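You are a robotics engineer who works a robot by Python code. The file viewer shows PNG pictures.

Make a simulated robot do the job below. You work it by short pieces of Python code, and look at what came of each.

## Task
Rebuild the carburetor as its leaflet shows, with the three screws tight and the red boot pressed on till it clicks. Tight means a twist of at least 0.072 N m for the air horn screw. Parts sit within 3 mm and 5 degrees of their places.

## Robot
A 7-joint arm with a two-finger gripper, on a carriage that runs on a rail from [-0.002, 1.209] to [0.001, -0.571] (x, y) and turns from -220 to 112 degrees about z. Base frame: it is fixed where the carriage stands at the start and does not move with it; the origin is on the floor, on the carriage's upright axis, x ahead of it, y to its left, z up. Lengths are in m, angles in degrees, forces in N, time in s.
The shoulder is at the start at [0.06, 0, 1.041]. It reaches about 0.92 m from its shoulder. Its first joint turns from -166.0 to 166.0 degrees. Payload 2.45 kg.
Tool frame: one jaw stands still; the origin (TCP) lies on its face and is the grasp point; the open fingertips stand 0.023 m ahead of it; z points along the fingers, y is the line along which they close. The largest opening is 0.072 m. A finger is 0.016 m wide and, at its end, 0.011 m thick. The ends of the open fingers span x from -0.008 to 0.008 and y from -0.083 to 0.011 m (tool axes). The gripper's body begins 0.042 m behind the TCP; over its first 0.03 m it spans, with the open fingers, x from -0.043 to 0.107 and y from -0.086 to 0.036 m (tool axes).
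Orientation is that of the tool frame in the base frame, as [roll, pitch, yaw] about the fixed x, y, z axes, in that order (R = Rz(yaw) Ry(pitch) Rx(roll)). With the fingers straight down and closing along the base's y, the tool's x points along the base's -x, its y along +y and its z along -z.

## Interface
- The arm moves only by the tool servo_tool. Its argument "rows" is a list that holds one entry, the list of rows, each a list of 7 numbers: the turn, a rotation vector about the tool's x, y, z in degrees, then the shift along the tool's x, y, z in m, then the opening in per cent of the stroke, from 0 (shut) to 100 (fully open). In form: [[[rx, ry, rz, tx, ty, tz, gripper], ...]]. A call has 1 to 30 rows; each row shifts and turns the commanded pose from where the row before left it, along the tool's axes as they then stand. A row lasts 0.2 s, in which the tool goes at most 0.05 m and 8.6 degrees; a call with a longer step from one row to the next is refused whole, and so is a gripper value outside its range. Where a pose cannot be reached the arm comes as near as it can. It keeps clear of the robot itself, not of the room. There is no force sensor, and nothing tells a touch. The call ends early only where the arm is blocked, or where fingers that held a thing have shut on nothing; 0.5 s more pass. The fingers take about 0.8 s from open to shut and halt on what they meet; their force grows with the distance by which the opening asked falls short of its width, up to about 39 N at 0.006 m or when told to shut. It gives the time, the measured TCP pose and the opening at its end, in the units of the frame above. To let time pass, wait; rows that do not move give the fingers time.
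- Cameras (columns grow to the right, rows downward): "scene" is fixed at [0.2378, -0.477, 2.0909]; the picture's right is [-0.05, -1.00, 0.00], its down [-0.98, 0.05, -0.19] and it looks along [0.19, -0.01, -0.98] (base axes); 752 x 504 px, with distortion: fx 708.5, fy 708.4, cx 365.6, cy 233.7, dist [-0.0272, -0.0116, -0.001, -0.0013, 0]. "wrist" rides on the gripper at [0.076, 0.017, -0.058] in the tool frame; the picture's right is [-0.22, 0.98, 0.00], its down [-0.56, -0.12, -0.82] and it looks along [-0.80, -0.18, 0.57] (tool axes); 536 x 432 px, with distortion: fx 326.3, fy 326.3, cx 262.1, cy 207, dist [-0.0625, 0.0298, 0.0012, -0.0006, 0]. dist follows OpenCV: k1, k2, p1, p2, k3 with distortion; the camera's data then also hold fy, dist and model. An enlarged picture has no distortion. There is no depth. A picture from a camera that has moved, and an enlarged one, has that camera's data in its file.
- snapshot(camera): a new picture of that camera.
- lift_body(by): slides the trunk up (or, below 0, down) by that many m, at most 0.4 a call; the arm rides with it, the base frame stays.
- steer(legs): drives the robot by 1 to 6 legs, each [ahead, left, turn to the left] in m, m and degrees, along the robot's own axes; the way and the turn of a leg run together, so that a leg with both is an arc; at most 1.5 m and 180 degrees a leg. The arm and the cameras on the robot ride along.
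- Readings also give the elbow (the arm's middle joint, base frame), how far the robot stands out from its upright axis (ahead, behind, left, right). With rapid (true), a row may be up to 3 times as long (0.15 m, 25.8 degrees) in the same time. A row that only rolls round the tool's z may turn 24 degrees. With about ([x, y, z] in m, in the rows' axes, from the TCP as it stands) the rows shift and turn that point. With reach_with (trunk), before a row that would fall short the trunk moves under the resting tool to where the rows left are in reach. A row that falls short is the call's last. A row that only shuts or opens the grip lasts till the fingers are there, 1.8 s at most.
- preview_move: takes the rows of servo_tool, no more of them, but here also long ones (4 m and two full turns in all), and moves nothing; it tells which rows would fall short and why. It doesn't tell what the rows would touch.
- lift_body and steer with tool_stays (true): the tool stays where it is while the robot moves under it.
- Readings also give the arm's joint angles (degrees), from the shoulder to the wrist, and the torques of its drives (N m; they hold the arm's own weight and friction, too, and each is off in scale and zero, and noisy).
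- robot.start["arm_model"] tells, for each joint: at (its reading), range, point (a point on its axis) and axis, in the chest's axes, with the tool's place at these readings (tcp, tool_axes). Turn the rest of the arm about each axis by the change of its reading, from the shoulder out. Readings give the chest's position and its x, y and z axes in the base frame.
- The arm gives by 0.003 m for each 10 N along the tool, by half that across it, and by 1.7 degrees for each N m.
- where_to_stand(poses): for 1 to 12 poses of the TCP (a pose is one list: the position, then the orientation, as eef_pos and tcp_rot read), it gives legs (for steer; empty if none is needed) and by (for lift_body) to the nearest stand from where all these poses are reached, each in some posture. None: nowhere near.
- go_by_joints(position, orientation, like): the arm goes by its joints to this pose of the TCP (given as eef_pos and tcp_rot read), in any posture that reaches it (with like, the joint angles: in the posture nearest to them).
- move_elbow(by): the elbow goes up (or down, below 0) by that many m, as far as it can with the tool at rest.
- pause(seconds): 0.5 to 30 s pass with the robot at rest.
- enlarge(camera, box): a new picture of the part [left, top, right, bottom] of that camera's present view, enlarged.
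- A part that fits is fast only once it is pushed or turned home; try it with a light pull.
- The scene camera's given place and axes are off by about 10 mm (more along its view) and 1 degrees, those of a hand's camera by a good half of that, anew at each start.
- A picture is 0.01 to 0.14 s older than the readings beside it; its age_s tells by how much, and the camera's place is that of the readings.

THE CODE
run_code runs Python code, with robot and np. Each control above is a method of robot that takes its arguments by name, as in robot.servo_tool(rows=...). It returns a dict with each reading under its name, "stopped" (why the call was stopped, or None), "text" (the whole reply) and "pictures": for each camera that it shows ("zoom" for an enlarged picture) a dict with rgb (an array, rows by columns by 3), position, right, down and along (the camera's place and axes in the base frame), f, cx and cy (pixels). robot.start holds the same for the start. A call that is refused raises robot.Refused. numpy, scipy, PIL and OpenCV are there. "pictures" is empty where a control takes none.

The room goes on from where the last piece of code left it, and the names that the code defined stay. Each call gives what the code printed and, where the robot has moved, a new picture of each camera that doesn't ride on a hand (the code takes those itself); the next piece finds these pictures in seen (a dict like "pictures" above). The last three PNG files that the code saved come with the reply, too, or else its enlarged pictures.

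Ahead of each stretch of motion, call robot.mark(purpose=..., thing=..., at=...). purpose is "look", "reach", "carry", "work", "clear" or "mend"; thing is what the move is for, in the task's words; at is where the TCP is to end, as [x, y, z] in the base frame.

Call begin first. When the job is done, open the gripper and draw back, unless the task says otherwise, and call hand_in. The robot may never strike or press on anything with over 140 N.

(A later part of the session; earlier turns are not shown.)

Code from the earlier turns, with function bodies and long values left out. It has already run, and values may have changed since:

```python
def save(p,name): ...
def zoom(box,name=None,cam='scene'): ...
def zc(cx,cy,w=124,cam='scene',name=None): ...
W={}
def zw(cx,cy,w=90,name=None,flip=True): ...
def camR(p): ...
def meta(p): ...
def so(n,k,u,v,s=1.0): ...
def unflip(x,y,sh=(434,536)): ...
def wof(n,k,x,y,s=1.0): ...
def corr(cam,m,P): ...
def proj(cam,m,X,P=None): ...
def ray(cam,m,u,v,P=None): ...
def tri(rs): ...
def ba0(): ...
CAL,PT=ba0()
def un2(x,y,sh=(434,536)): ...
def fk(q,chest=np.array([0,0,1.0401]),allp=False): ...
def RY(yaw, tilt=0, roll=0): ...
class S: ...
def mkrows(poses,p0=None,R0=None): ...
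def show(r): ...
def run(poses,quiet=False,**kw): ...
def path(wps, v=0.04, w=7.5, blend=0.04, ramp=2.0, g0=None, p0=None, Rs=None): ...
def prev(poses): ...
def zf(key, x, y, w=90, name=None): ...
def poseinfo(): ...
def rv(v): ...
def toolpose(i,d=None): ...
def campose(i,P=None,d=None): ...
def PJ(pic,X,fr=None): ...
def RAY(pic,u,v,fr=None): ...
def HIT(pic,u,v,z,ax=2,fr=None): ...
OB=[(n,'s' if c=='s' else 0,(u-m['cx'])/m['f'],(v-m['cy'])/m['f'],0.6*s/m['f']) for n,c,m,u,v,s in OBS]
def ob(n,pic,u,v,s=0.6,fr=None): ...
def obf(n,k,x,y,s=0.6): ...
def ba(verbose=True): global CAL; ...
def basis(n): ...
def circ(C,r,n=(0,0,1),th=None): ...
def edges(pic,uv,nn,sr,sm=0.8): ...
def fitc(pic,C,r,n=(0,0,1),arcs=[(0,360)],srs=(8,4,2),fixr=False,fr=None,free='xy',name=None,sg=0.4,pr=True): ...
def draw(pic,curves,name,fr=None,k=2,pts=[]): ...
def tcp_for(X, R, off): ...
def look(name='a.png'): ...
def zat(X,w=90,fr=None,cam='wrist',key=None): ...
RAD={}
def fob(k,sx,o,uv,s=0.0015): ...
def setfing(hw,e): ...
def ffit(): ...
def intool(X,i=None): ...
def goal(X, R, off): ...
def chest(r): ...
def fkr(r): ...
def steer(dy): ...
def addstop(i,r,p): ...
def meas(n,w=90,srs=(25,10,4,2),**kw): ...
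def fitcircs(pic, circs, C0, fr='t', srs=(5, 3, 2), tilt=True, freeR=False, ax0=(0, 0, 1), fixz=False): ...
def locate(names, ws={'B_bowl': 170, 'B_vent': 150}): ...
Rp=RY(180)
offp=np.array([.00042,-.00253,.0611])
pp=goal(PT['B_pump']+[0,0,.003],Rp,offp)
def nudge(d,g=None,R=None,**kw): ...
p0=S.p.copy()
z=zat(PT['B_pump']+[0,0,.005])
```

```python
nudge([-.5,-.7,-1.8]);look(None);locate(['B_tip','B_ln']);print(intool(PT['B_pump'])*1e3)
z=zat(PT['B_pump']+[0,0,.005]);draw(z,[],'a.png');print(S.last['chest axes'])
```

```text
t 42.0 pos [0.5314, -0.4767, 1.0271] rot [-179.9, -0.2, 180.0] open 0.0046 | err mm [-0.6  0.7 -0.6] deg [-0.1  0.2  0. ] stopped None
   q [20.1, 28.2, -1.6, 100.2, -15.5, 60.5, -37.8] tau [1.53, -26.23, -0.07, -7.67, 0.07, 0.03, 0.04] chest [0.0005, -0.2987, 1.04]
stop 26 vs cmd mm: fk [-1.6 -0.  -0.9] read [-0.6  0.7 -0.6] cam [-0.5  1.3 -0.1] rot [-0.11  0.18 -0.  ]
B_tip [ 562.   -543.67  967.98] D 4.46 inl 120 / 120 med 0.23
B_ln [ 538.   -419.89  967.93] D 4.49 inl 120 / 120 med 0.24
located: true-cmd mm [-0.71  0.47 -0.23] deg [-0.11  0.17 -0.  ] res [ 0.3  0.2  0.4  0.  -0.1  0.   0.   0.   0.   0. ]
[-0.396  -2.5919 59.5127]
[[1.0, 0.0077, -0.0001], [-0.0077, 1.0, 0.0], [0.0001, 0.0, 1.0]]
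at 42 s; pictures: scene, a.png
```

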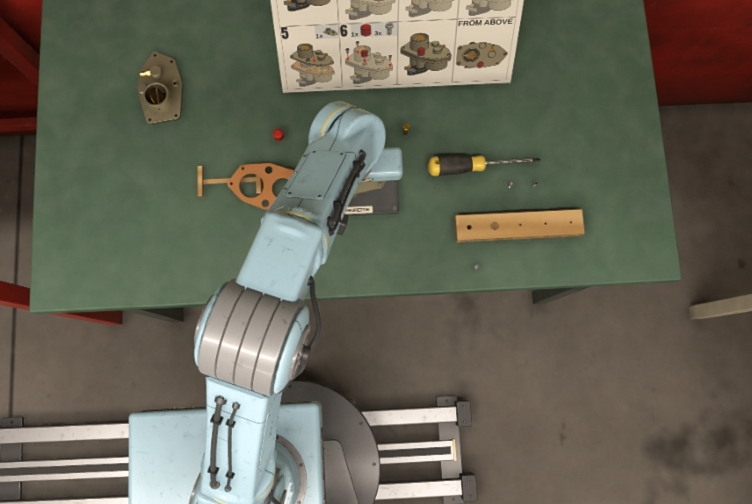

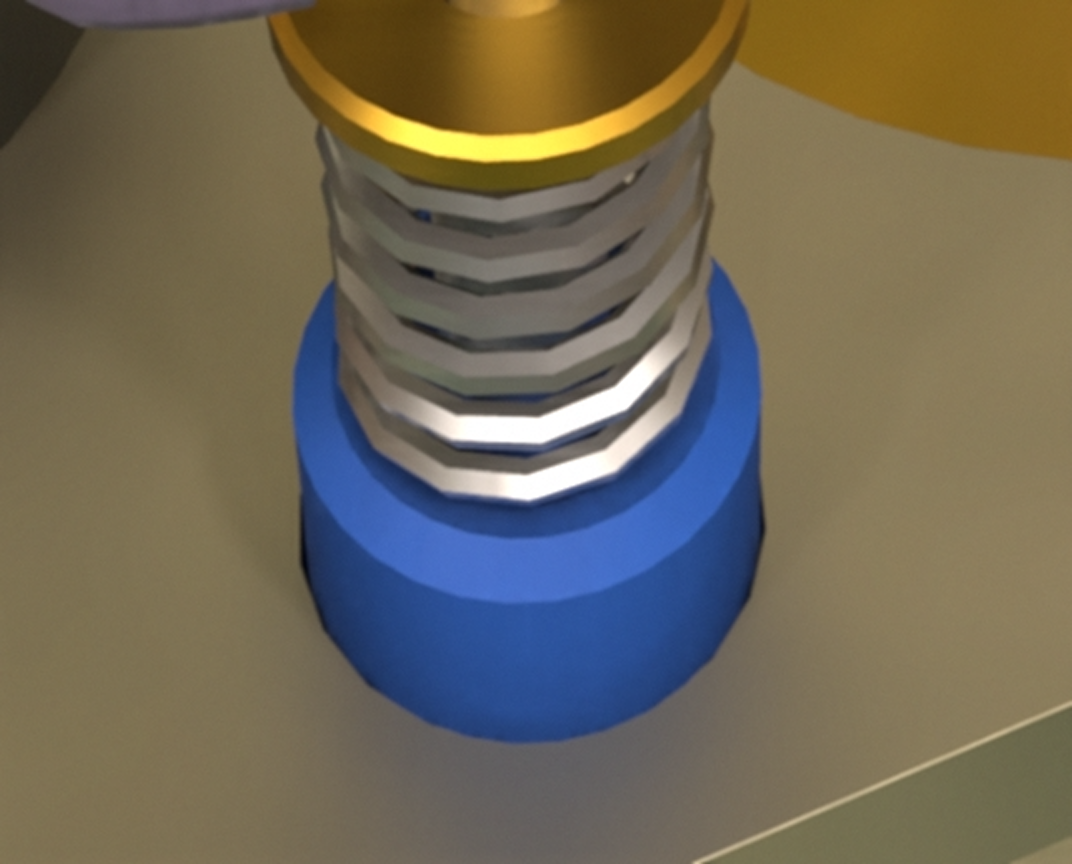

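```python
run(path([(S.p+Rp@[-.0004,0,.0305],Rp,0)],v=.008,ramp=1));look(None);locate(['B_tip','B_ln']);print(intool(PT['B_pump'])*1e3)
z=zat(PT['B_pump']+[0,0,.01],160);draw(z,[],'a.png')
```

```text
t 43.3 pos [0.5326, -0.4765, 0.999] rot [-179.9, -0.1, -179.9] open 0.0046 | err mm [0.2 0.9 1.8] deg [-0.1  0.1  0.1] stopped None
   q [20.1, 30.5, -1.5, 102.0, -13.9, 55.5, -36.3] tau [1.7, -23.05, 0.15, -6.09, 0.09, -0.03, 0.05] chest [0.0002, -0.2986, 1.0403]
stop 27 vs cmd mm: fk [-1.4  0.5  1.3] read [0.2 0.9 1.8] cam [-0.4 -0.4  2.3] rot [-0.09  0.08  0.06]
B_tip [ 562.16 -543.99  967.98] D 4.47 inl 120 / 120 med 0.23
B_ln [ 538.12 -420.04  967.93] D 4.5 inl 120 / 120 med 0.25
located: true-cmd mm [-0.46  0.71  1.44] deg [-0.08  0.08  0.06] res [ 0.3  0.5  0.2  0.1 -0.   0.   0.  -0.   0.   0. ]
[ 0.3879 -2.9033 30.6772]
at 43 s; pictures: scene, a.png
```

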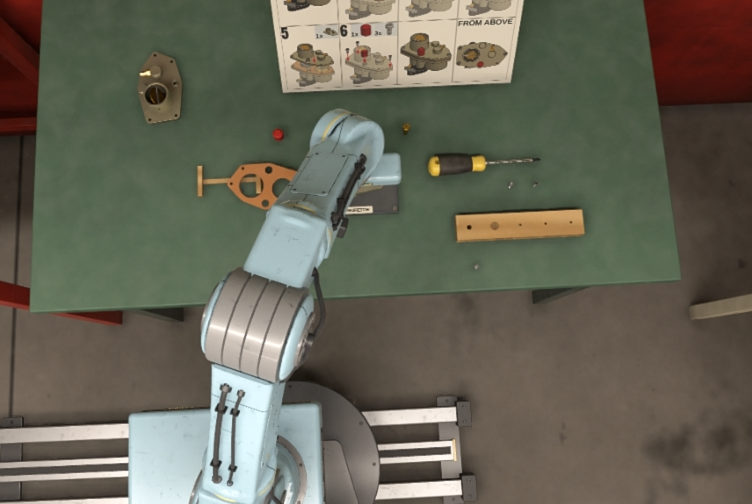

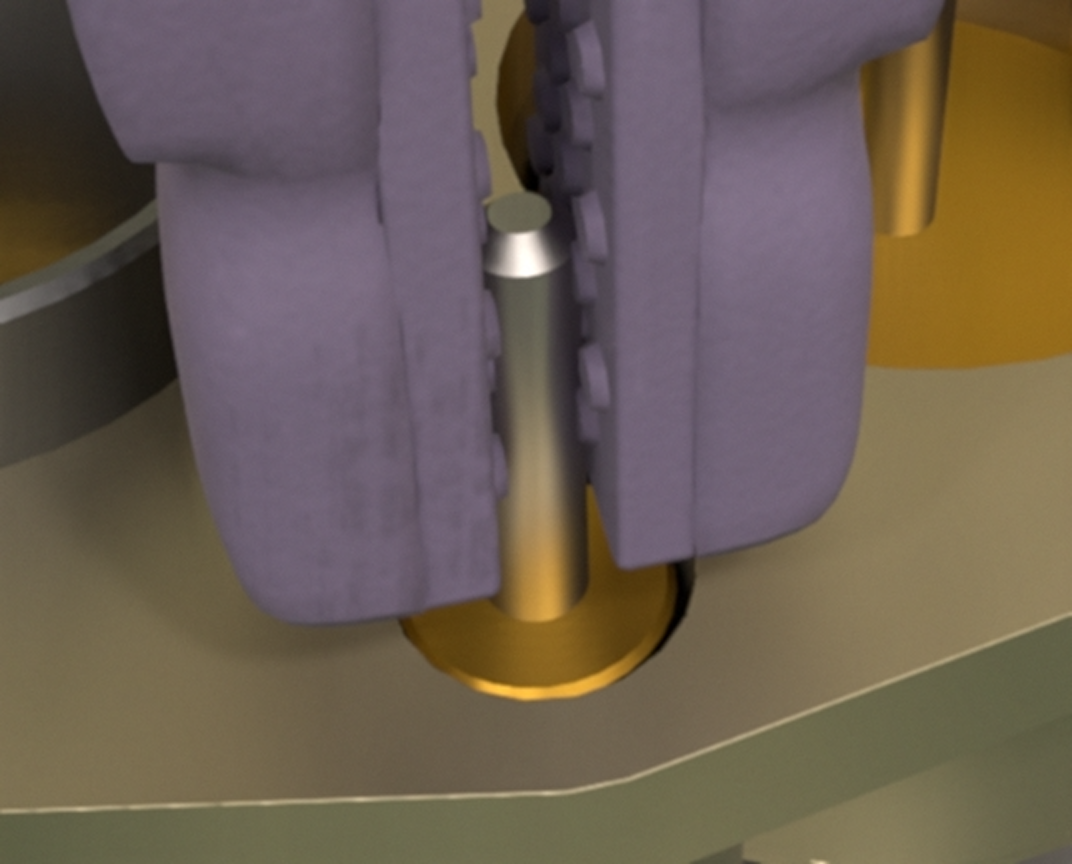

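```python
OB[:]=[o for o in OB if o[1] not in (23,24,25,26,27)]
p0=S.p+[0,0,.0014]
robot.mark(purpose='clear',thing='pump plunger',at=list(map(float,p0+[0,0,.035])))
run([(p0,Rp,0),(p0,Rp,18)]+path([(p0+Rp@[0,.002,-.028],Rp,20)],p0=p0,g0=18,v=.025,ramp=1))
Rg=RY(235);pg=tcp_for(PT['jet'],Rg,[0,-.006-.002,.015])
robot.mark(purpose='reach',thing='brass jet tube',at=list(map(float,pg)))
run(path([(S.p+[.02,-.02,.012],RY(188),22),(pg+[-.005,.005,.11],Rg,30),(pg+[0,0,.02],Rg,30)]));look()
z=zat(PT['jet']-[0,0,.012],100,key='j30');draw(z,[PT['jet']],'b.png')
C,r=fitc(z,PT['jet'],.00145,srs=(20,8,2));print(intool(C)*1e3)
```

```text
t 44.9 pos [0.5313, -0.4751, 1.027] rot [-179.9, -0.1, -179.9] open 0.0129 | err mm [-1.1  0.3  0.4] deg [-0.1  0.1  0.1] stopped None
   q [19.8, 28.2, -1.6, 100.3, -15.4, 60.4, -37.5] tau [1.68, -26.68, -0.09, -8.09, 0.07, 0.01, 0.01] chest [0.0003, -0.2987, 1.0401]
t 47.7 pos [0.6478, -0.5769, 0.9292] rot [179.9, -0.3, -124.8] open 0.022 | err mm [-1.6  0.3 -1.9] deg [-0.19  0.25  0.2 ] stopped None
   q [30.7, 54.9, 9.9, 66.3, -29.1, 70.2, -94.0] tau [2.19, -37.98, 1.2, -8.41, 0.25, -0.14, 0.04] chest [0.0005, -0.2987, 1.0401]
stop 29 vs cmd mm: fk [-2.  -1.  -1.7] read [-1.6  0.3 -1.9] cam [-0.9 -1.6 -0.2] rot [-0.2   0.26  0.09]
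 [ 655.59 -583.04  896.06] D 3.95 inl 16 / 120 med 0.44
[-0.3078 -9.215  33.8346]
at 48 s; pictures: scene, a.png, b.png
```

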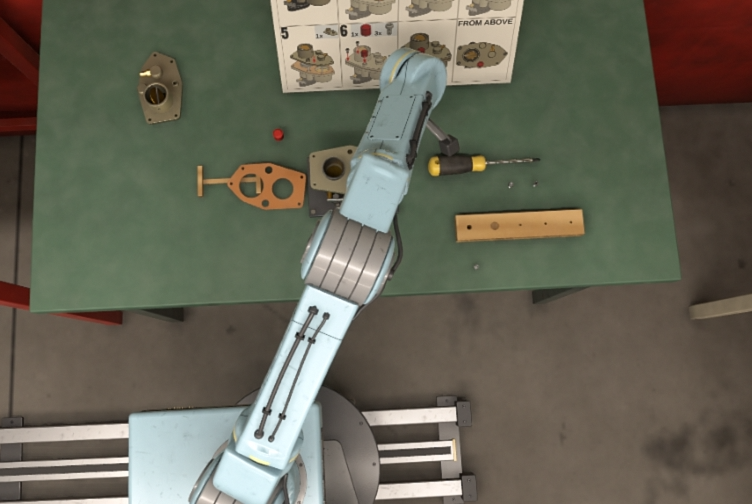

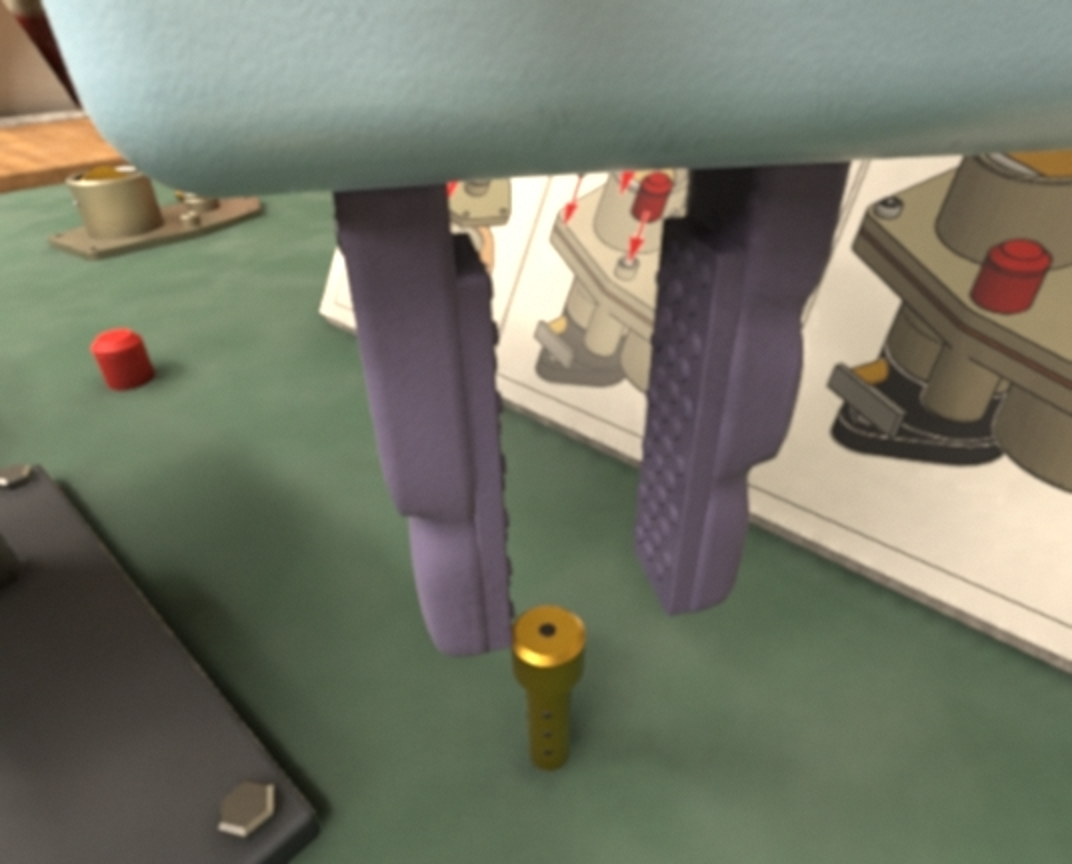

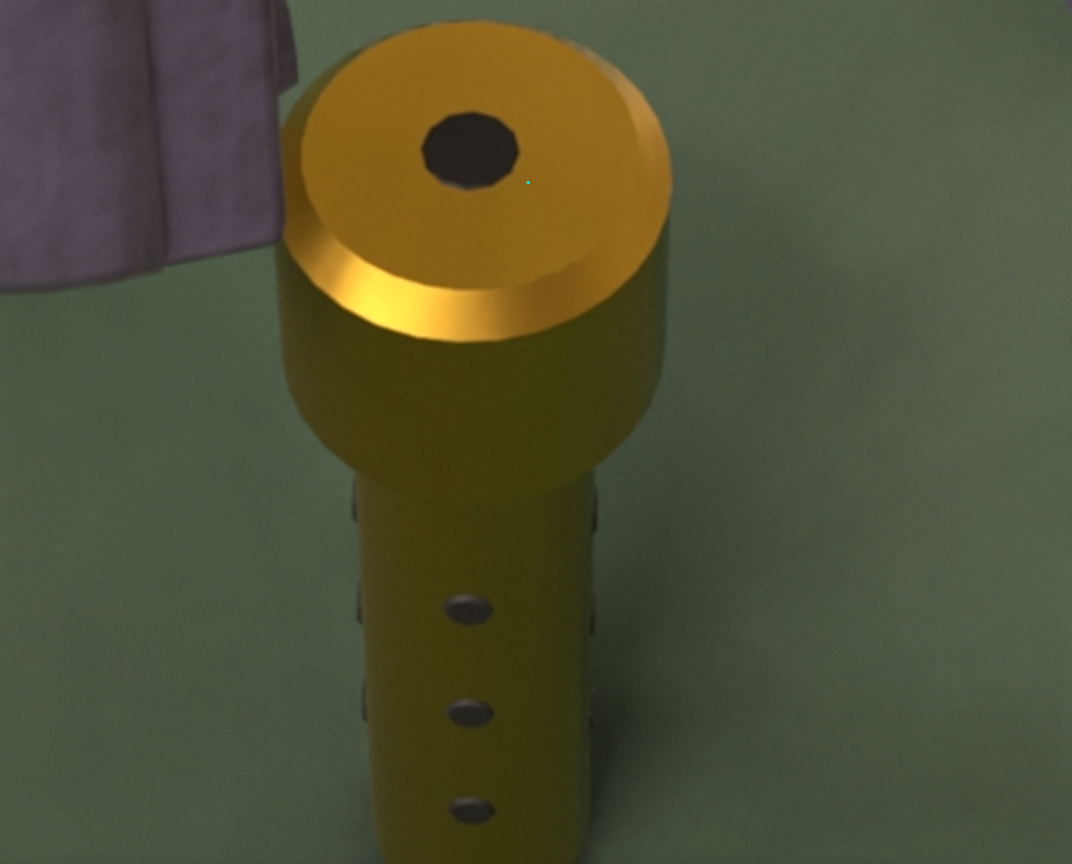

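```python
z=W['j30'];C,r=fitc(z,HIT(z,*unflip(470,150),PT['jet'][2]),.00145,srs=(4,2),name='jet',sg=.8)
z=zat(PT['boot'],key='boot29');draw(z,[PT['boot']],'a.png')
z=zat(PT['b1'],key='b129');draw(z,[PT['b1']],'b.png')
z=zat([.76,-.14,.88],130,key='h29');draw(z,[circ(PT[n],*RAD[n],np.arange(0,6.2,.5)) for n in ['h_lr','h_ll','h_boss','h_dow','h_tip']],'c.png')
zs=zoom([260,0,530,110]);zs['stop']='s';print('leaflet foot',HIT(zs,65,356,.86),HIT(zs,697,328,.86))
print('leaflet mid',tri([RAY(zs,219,167),RAY(W['leaf'],*unflip(78,742))]))
```

```text
jet [ 655.67 -579.61  896.06] D 2.99 inl 120 / 120 med 0.23
leaflet foot [ 0.7455 -0.3621  0.86  ] [ 0.7451 -0.7834  0.86  ]
leaflet mid (array([ 0.8123, -0.4711,  0.983 ]), [np.float64(8.464753829254142e-05), np.float64(8.464753829256467e-05)])
at 48 s; pictures: a.png, b.png, c.png
```

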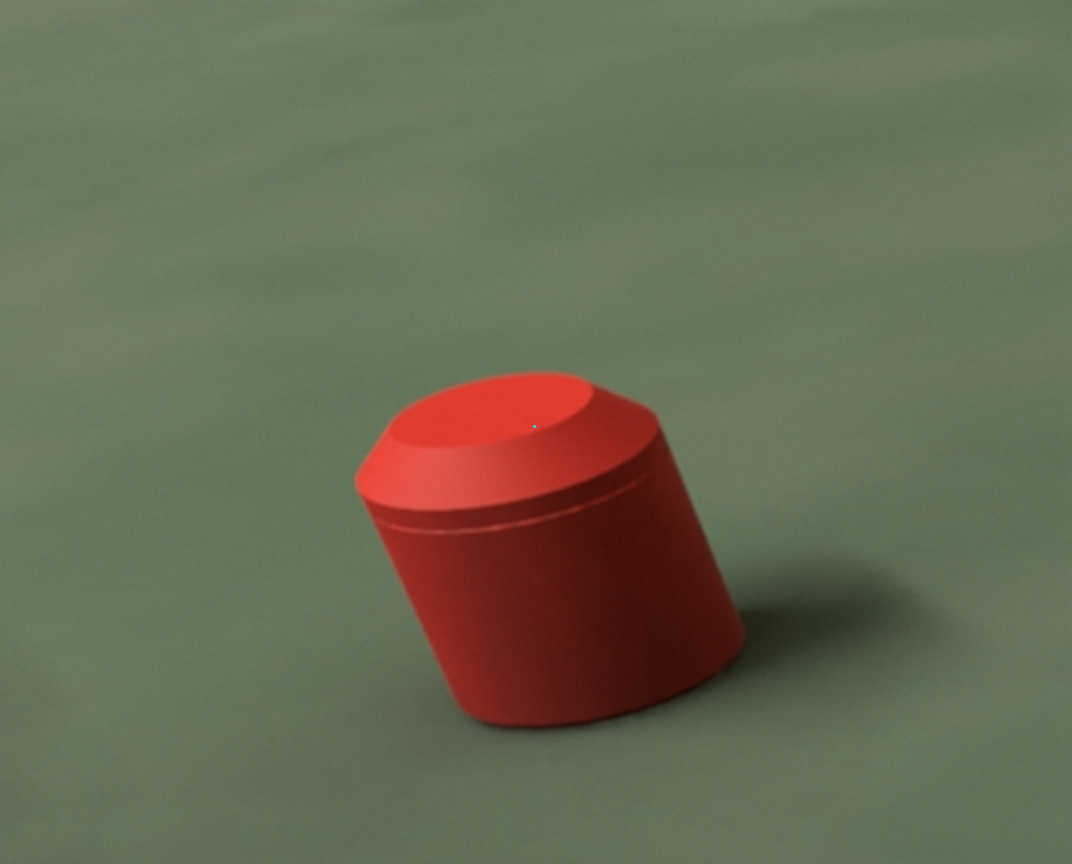

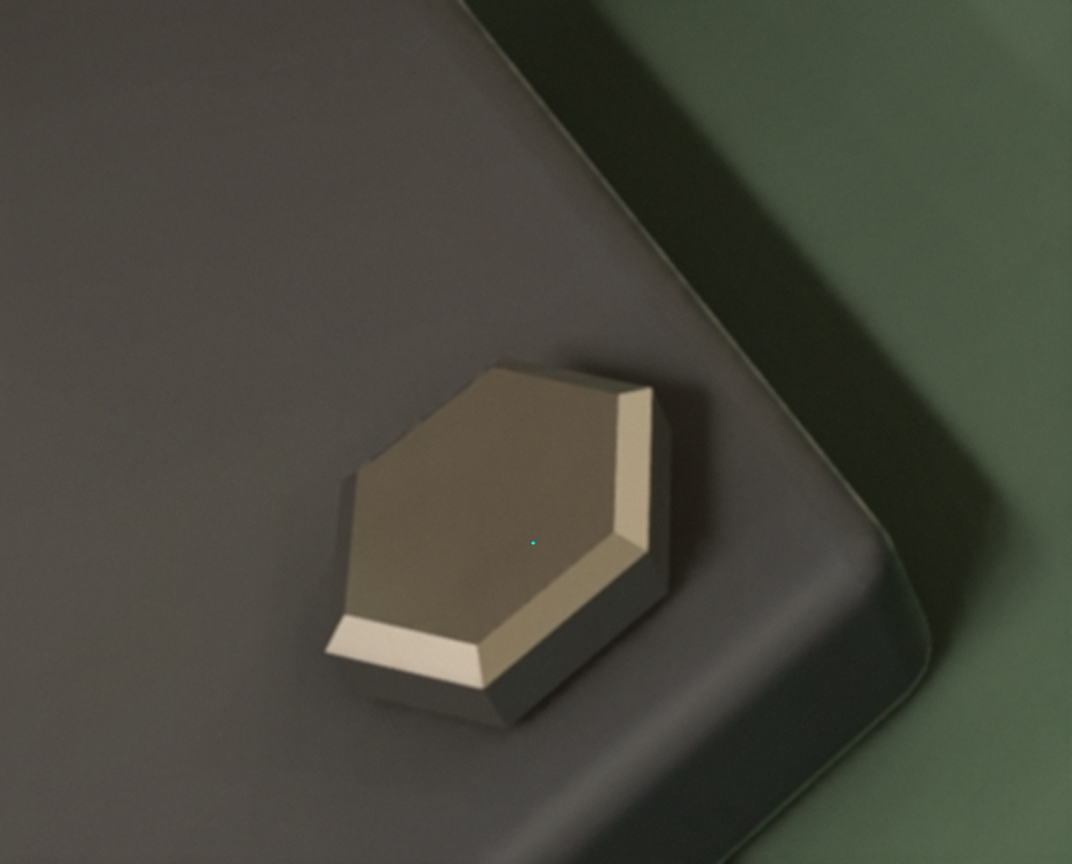

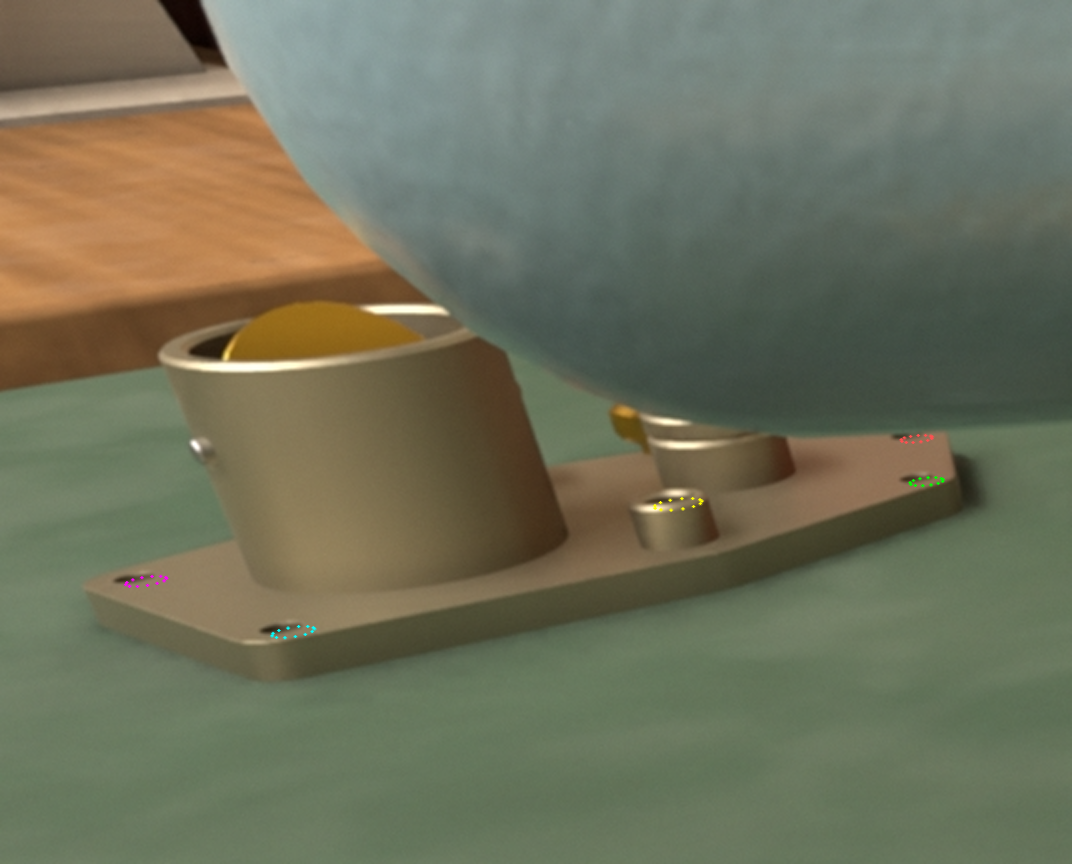

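```python
obf('boot','boot29',492,409,1.2);obf('b1','b129',487,503,2);obf('h_lr','h29',283,629,1);obf('h_ll','h29',135,578,1);obf('h_dow','h29',918,478,1)
ba();X=PT['jet'];print(X,intool(X)*1e3)
z=zat(X-[0,0,.018],120)
C1,r1=fitc(z,X-[0,0,.0012],.006,arcs=[(200,330)],free='z',srs=(6,3,2))
C2,r2=fitc(z,X-[0,0,.0092],r1,arcs=[(160,190),(280,310)],free='z',fixr=True,srs=(10,4,2))
C3,r3=fitc(z,X-[0,0,.037],.004,arcs=[(160,310)],free='z',srs=(14,6,2));print(X[2]-C1[2],X[2]-C2[2],X[2]-C3[2])
draw(z,[circ(C1,r1),circ(C2,r2),circ(C3,r3)],'b.png')
pg=goal(X,Rg,[0,-.006-.001,.0152])
run(path([(pg+Rg@[0,.0004,-.011],Rg,30),(pg,Rg,28)],v=.008,ramp=1));look(None)
z=zat([0,-.006,.024],140,'t');C,r=fitc(z,[0,-.007,.0152],.0015,fixr=True,fr='t',srs=(22,10,4,2));draw(z,[circ(C,r)],'a.png','t')
```

```text
cost 41.2 n 169
CAL [ 0.0057  0.0004 -0.0015  0.001   0.0045 -0.0014 -0.0063  0.0009  0.0129 -0.0092 -0.0067  0.0155]
sd  [0.0014 0.002  0.0009 0.0016 0.0012 0.0009 0.0001 0.0001 0.0002 0.001  0.001  0.0009] pt sd [0.0004 0.0003 0.0004]
mount [ 0.0665  0.0085 -0.0514]
finger res [-0.6722 -0.2934 -1.0638 -0.3381 -0.6049  0.4457  2.2627 -0.2841  1.2978  0.3316 -0.6316  0.9185]
 stop 13 [ 0.0375 -0.1389 -0.4707] [-0.0069 -0.0006  0.0055]
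 stop 16 [ 0.1574  0.3978 -0.5523] [ 0.0602 -0.0427 -0.0899]
 stop 22 [-0.2419  0.517  -0.1974] [ 0.0676  0.0042 -0.0359]
 stop 29 [ 0.4036 -1.2719 -0.3279] [ 0.0111 -0.0034 -0.038 ]
[ 0.6556 -0.5813  0.8964] [-2.589  -7.1751 33.133 ]
 [ 655.63 -581.27  895.37] D 12.47 inl 44 / 44 med 0.02
 [ 655.63 -581.27  887.45] D 12.47 inl 20 / 20 med 0.12
 [ 655.63 -581.27  859.38] D 7.87 inl 46 / 50 med 0.25
0.00105605948836196 0.008977569509493577 0.03703889961797624
t 49.1 pos [0.6496, -0.574, 0.9117] rot [179.9, -0.3, -125.0] open 0.0187 | err mm [-1.2  1.3 -1.4] deg [-0.19  0.25 -0.  ] stopped None
   q [30.4, 56.3, 9.9, 66.7, -28.7, 68.1, -92.8] tau [1.85, -37.11, 0.86, -8.49, 0.15, -0.04, 0.02] chest [0.0005, -0.2987, 1.0401]
stop 30 vs cmd mm: fk [-1.6  0.2 -1.7] read [-1.2  1.3 -1.4] cam [-1.  -0.4 -1.2] rot [-0.16  0.3   0.  ]
 [ 0.58 -7.61 15.2 ] D 3.0 inl 120 / 120 med 0.26
at 49 s; pictures: scene, b.png, a.png
```

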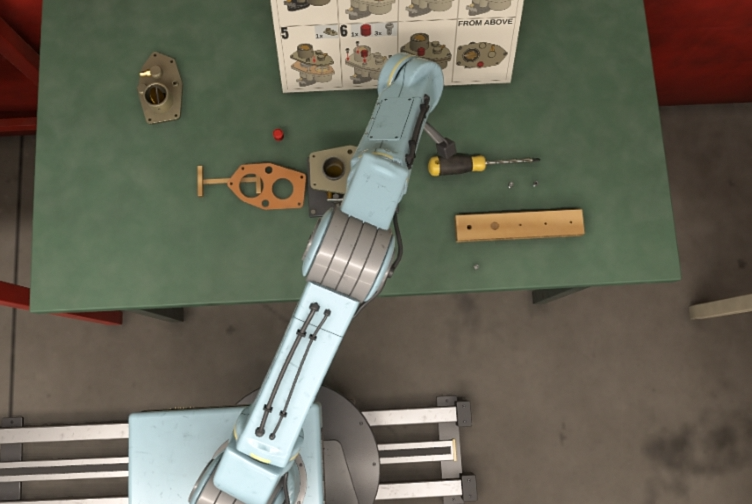

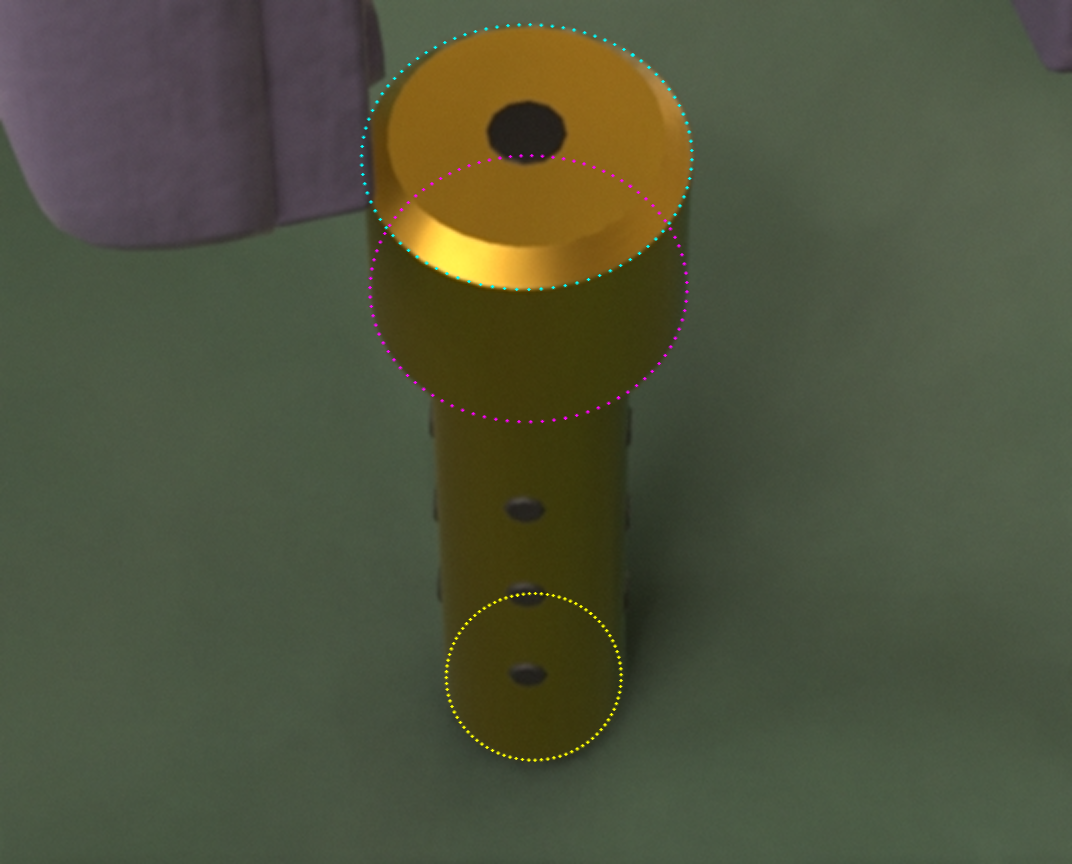

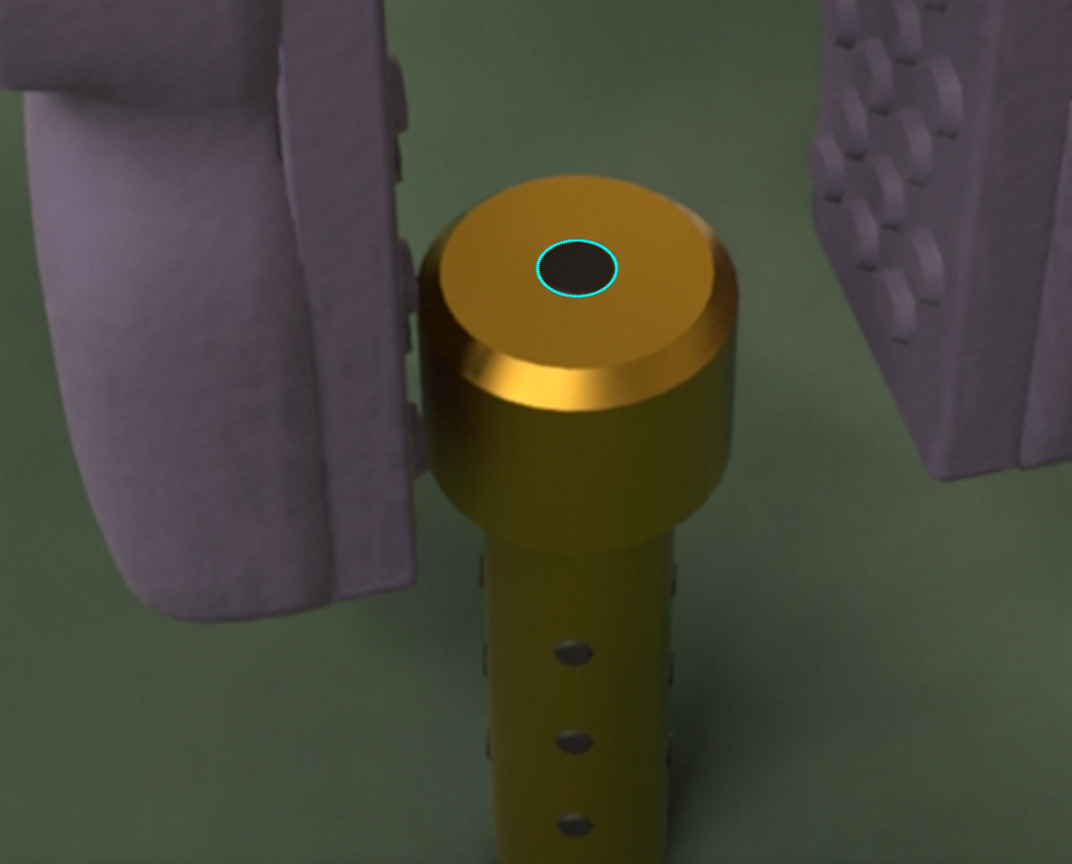

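```python
p0=S.p+Rg@[0,-.001,0];run([(p0,Rg,28),(p0,Rg,0)])
offj=np.array([.0006,-.0062,.0522]);Rp=RY(178)
pp=tcp_for(PT['B_jet'],Rp,offj)+[.0005,0,0]
robot.mark(purpose='carry',thing='brass jet tube',at=list(map(float,pp-[0,0,.028])))
run(path([(S.p+[0,0,.09],Rg,0),(pp+[.015,-.025,.025],RY(190),0),(pp+[0,0,.007],Rp,0)]));look()
z=zat([0,-.006,.036],170,'t',key='j32');C,r=fitc(z,[0.0006,-.0062,.0152],.0015,fixr=True,fr='t',srs=(12,6,2))
C1,r1=fitc(z,C+[0,0,.00106],.00623,arcs=[(-45,60)],fr='t',srs=(4,2))
C3,r3=fitc(z,C+[0,0,.037],.00394,arcs=[(-65,85)],fr='t',srs=(8,4,2))
draw(z,[circ(C1,r1),circ(C3,r3)],'b.png','t')
meas('B_jet',arcs=[(110,260)]);locate(['B_tip','B_lf']);print(intool(PT['B_jet'])*1e3)
```

```text
t 50.0 pos [0.6501, -0.5745, 0.9118] rot [179.9, -0.3, -125.0] open 0.0107 | err mm [-1.6  1.3 -1.3] deg [-0.19  0.25 -0.  ] stopped None
   q [30.4, 56.4, 9.9, 66.4, -28.8, 68.3, -92.9] tau [1.85, -37.48, 1.06, -8.39, 0.2, -0.07, 0.0] chest [0.0005, -0.2987, 1.0401]
t 52.9 pos [0.5908, -0.4733, 1.0267] rot [-179.7, 0.1, 178.1] open 0.0107 | err mm [-1.8 -0.2 -0.7] deg [-0.3  -0.09  0.1 ] stopped None
   q [16.9, 35.3, -2.5, 87.3, -17.0, 67.4, -35.9] tau [2.01, -29.95, 0.12, -8.48, 0.01, 0.06, 0.0] chest [0.0004, -0.2988, 1.0401]
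stop 32 vs cmd mm: fk [-0.6  0.5 -1.9] read [-1.8 -0.2 -0.7] cam [ 0.7 -1.  -1. ] rot [-0.26  0.01  0.07]
 [ 0.38 -6.14 15.2 ] D 3.0 inl 116 / 120 med 0.32
 [ 0.58 -6.12 16.26] D 12.14 inl 35 / 35 med 0.02
 [ 0.08 -5.95 52.2 ] D 7.94 inl 49 / 50 med 0.02
B_jet [ 591.34 -479.93  968.22] D 8.58 inl 50 / 50 med 0.24
B_tip [ 562.4  -544.28  968.25] D 4.54 inl 120 / 120 med 0.24
B_lf [ 586.05 -419.76  968.2 ] D 4.53 inl 103 / 120 med 0.22
located: true-cmd mm [-0.23  0.59 -1.59] deg [-0.2   0.02 -0.04] res [ 0.3  0.6 -0.5  0.6  0.1 -1.2 -0.  -1.  -0.1  0.2  0.1  0.7]
[ 0.8294 -6.5935 57.6317]
at 53 s; pictures: scene, a.png, b.png
```

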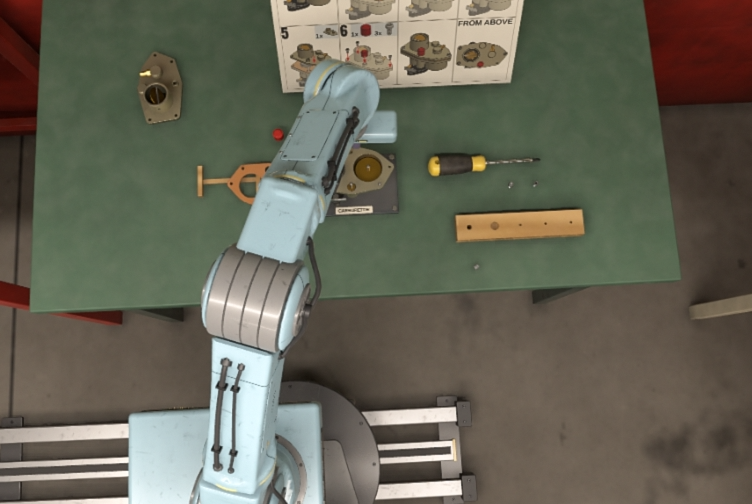

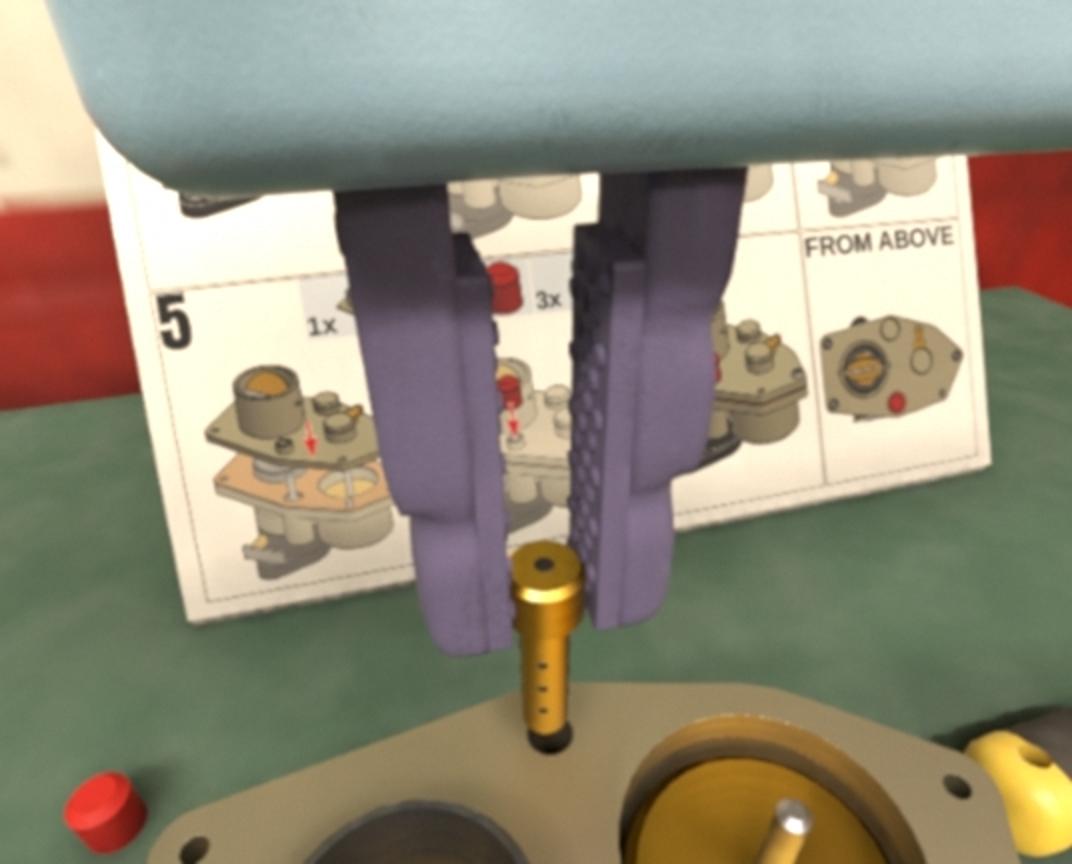

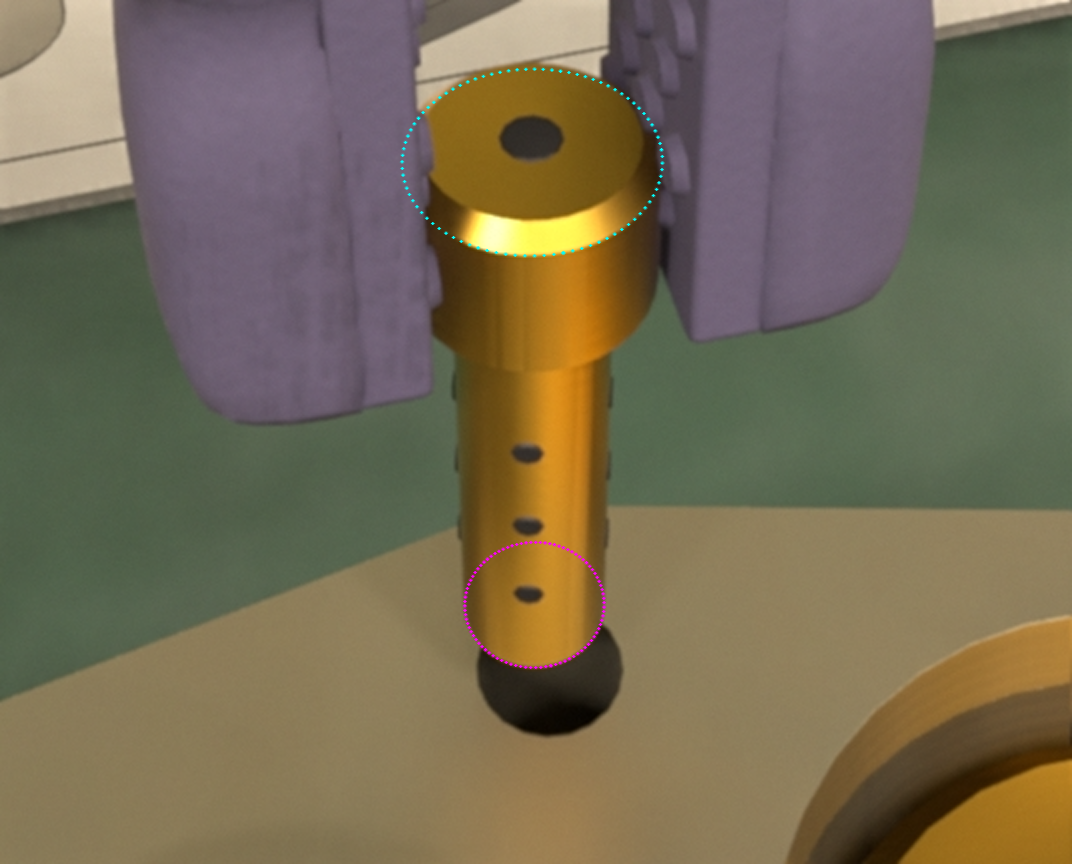

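```python
nudge([.7,-.7,4.2]);look(None)
meas('B_jet',arcs=[(140,220)]);locate(['B_tip','B_lf']);print(intool(PT['B_jet'])*1e3)
z=zat(PT['B_jet']+[0,0,.003]);draw(z,[circ(PT['B_jet'],.00425)],'a.png')
```

```text
t 53.4 pos [0.5916, -0.4732, 1.0221] rot [-179.8, 0.1, 178.2] open 0.0107 | err mm [-0.3  0.6 -1.1] deg [-0.2  -0.09  0.2 ] stopped None
   q [17.0, 35.5, -2.5, 87.8, -16.7, 66.5, -35.7] tau [1.89, -30.61, -0.09, -7.91, 0.23, -0.07, 0.04] chest [0.0004, -0.2987, 1.0401]
stop 33 vs cmd mm: fk [-0.7  0.5 -2.2] read [-0.3  0.6 -1.1] cam [-0.3  2.  -2.5] rot [-0.23 -0.02  0.18]
B_jet [ 590.97 -479.84  968.22] D 8.65 inl 27 / 27 med 0.25
B_tip [ 561.91 -544.04  968.25] D 4.52 inl 120 / 120 med 0.25
B_lf [ 585.72 -419.71  968.2 ] D 4.53 inl 120 / 120 med 0.24
located: true-cmd mm [ 0.16  1.1  -1.94] deg [-0.2   0.02  0.14] res [ 0.8  0.6 -0.4  0.3  0.5 -0.4 -0.1 -1.9 -0.1  0.7  0.3  0.9]
[ 0.5211 -6.4404 53.0837]
at 53 s; pictures: scene, a.png
```

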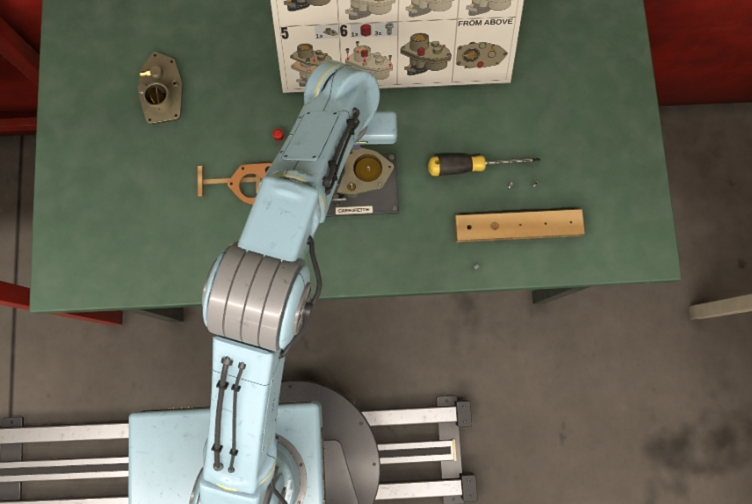

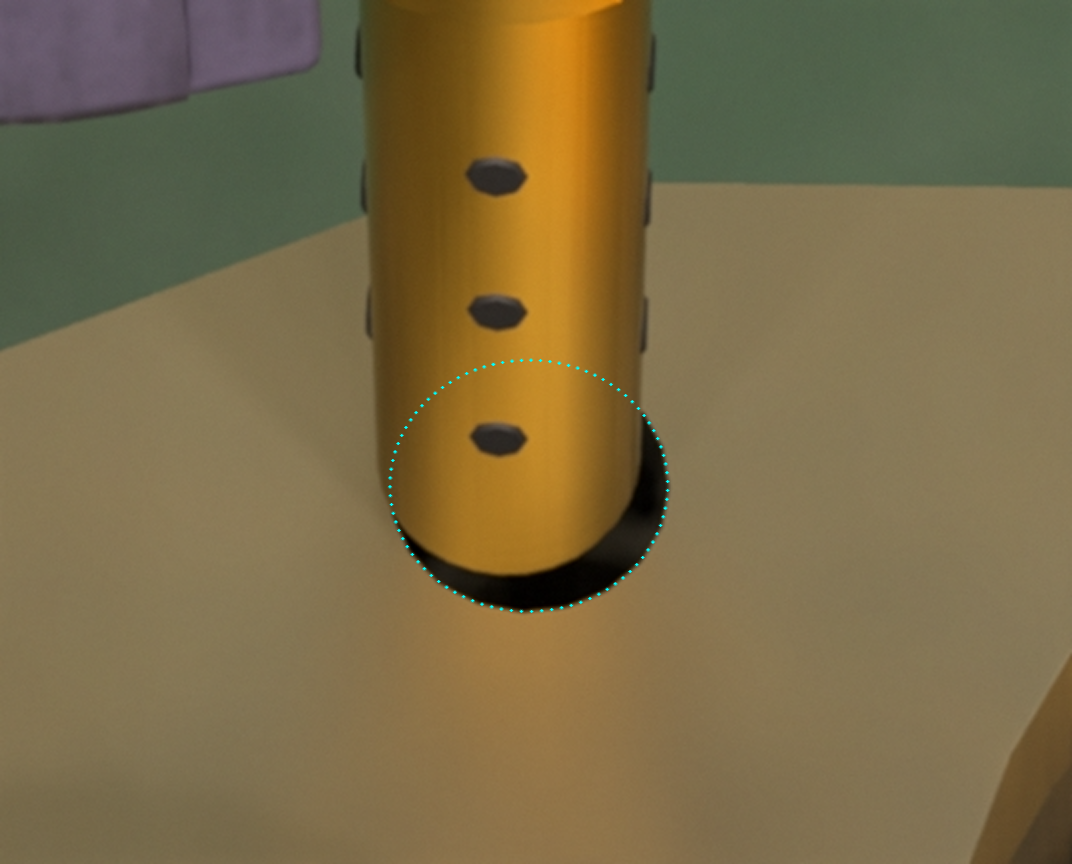

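```python
p0=S.p.copy();run([(p0+Rp@[.0004,-.00055,.0003],Rp,0),(p0+Rp@[.0004,-.00055,.0026],Rp,0)]);look(None)
locate(['B_tip','B_lf']);print(intool(PT['B_jet'])*1e3)
z=zat(PT['B_jet']+[0,0,.003]);draw(z,[],'a.png')
```

```text
t 54.1 pos [0.5907, -0.4737, 1.0209] rot [-179.8, 0.1, 178.2] open 0.0107 | err mm [-0.7  0.6  0.3] deg [-0.2  -0.09  0.2 ] stopped None
   q [17.2, 35.6, -2.4, 87.9, -16.6, 66.3, -35.9] tau [2.55, -28.08, -0.29, -7.67, -0.14, -0.11, -0.04] chest [0.0003, -0.2985, 1.0402]
stop 34 vs cmd mm: fk [-0.8  0.4 -0.9] read [-0.7  0.6  0.3] cam [-0.7 -0.8 -0.3] rot [-0.19 -0.02  0.18]
B_tip [ 562.18 -543.41  968.25] D 4.5 inl 120 / 120 med 0.24
B_lf [ 585.93 -419.61  968.2 ] D 4.51 inl 120 / 120 med 0.24
located: true-cmd mm [-0.49  0.34 -0.23] deg [-0.18 -0.02  0.16] res [ 0.2  0.2  0.3  0.2 -0.  -0.3 -0.  -0.1  0.   0.1]
[-0.4628 -5.124  52.1854]
at 54 s; pictures: scene, a.png
```

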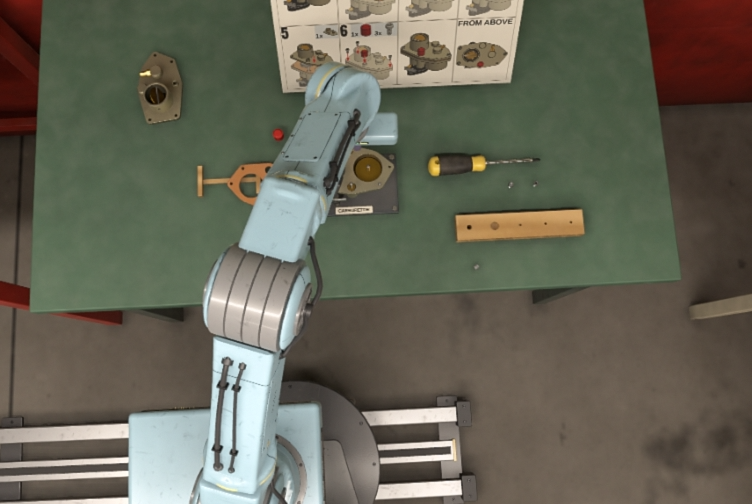

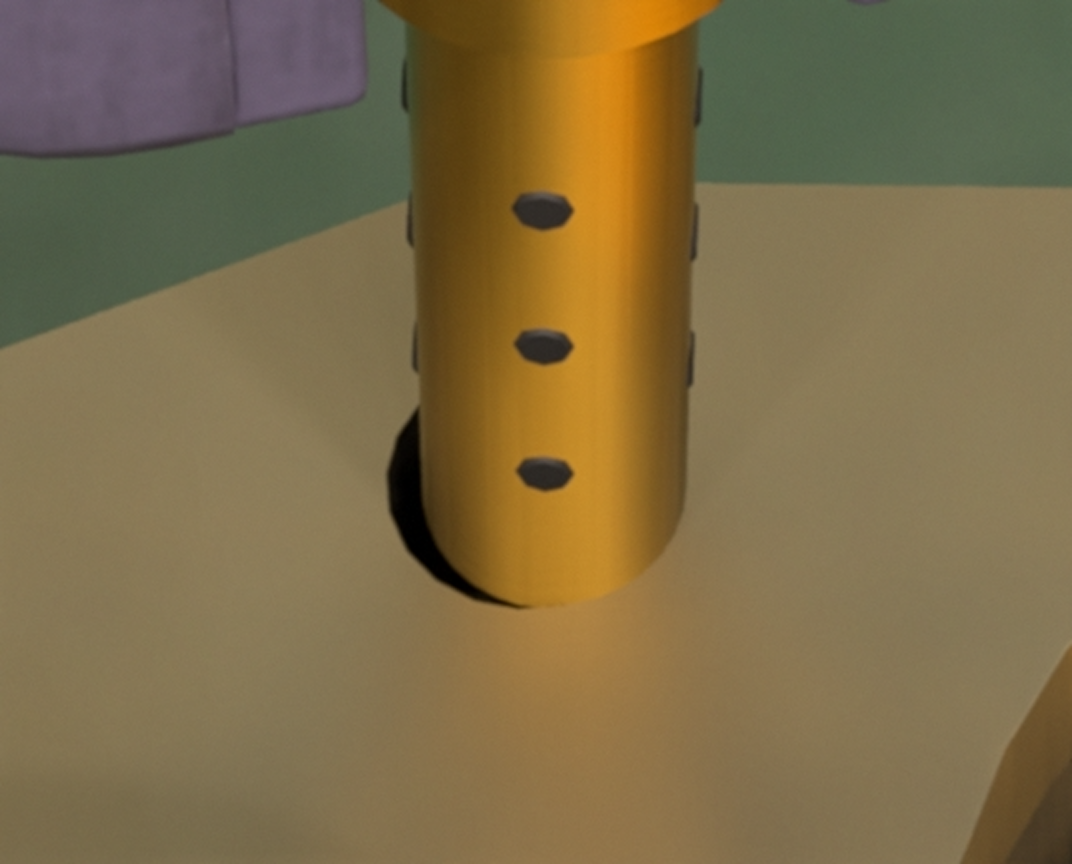

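```python
nudge([-.35,.6,-.5]);look(None)
locate(['B_tip','B_lf']);print(intool(PT['B_jet'])*1e3)
z=zat(PT['B_jet']+[0,0,.003]);draw(z,[],'a.png')
```

```text
t 54.6 pos [0.5908, -0.4734, 1.0207] rot [-179.8, 0.1, 178.2] open 0.0107 | err mm [-1.   0.4 -0.4] deg [-0.2  -0.09  0.2 ] stopped None
   q [17.1, 35.5, -2.5, 88.0, -16.6, 66.3, -35.8] tau [1.74, -30.15, -0.2, -7.86, 0.04, -0.11, 0.05] chest [0.0005, -0.2987, 1.0401]
stop 35 vs cmd mm: fk [-1.5 -0.2 -1.1] read [-1.   0.4 -0.4] cam [-1.1 -1.1 -1. ] rot [-0.21 -0.    0.14]
B_tip [ 562.07 -544.1   968.25] D 4.54 inl 120 / 120 med 0.23
B_lf [ 585.93 -419.6   968.2 ] D 4.52 inl 120 / 120 med 0.25
located: true-cmd mm [-0.6   0.17 -1.16] deg [-0.19 -0.01  0.11] res [ 0.6  0.5 -0.5  0.3 -0.1 -0.3  0.  -0.1 -0.   0.1]
[-0.2314 -5.543  51.7612]
at 55 s; pictures: scene, a.png
```

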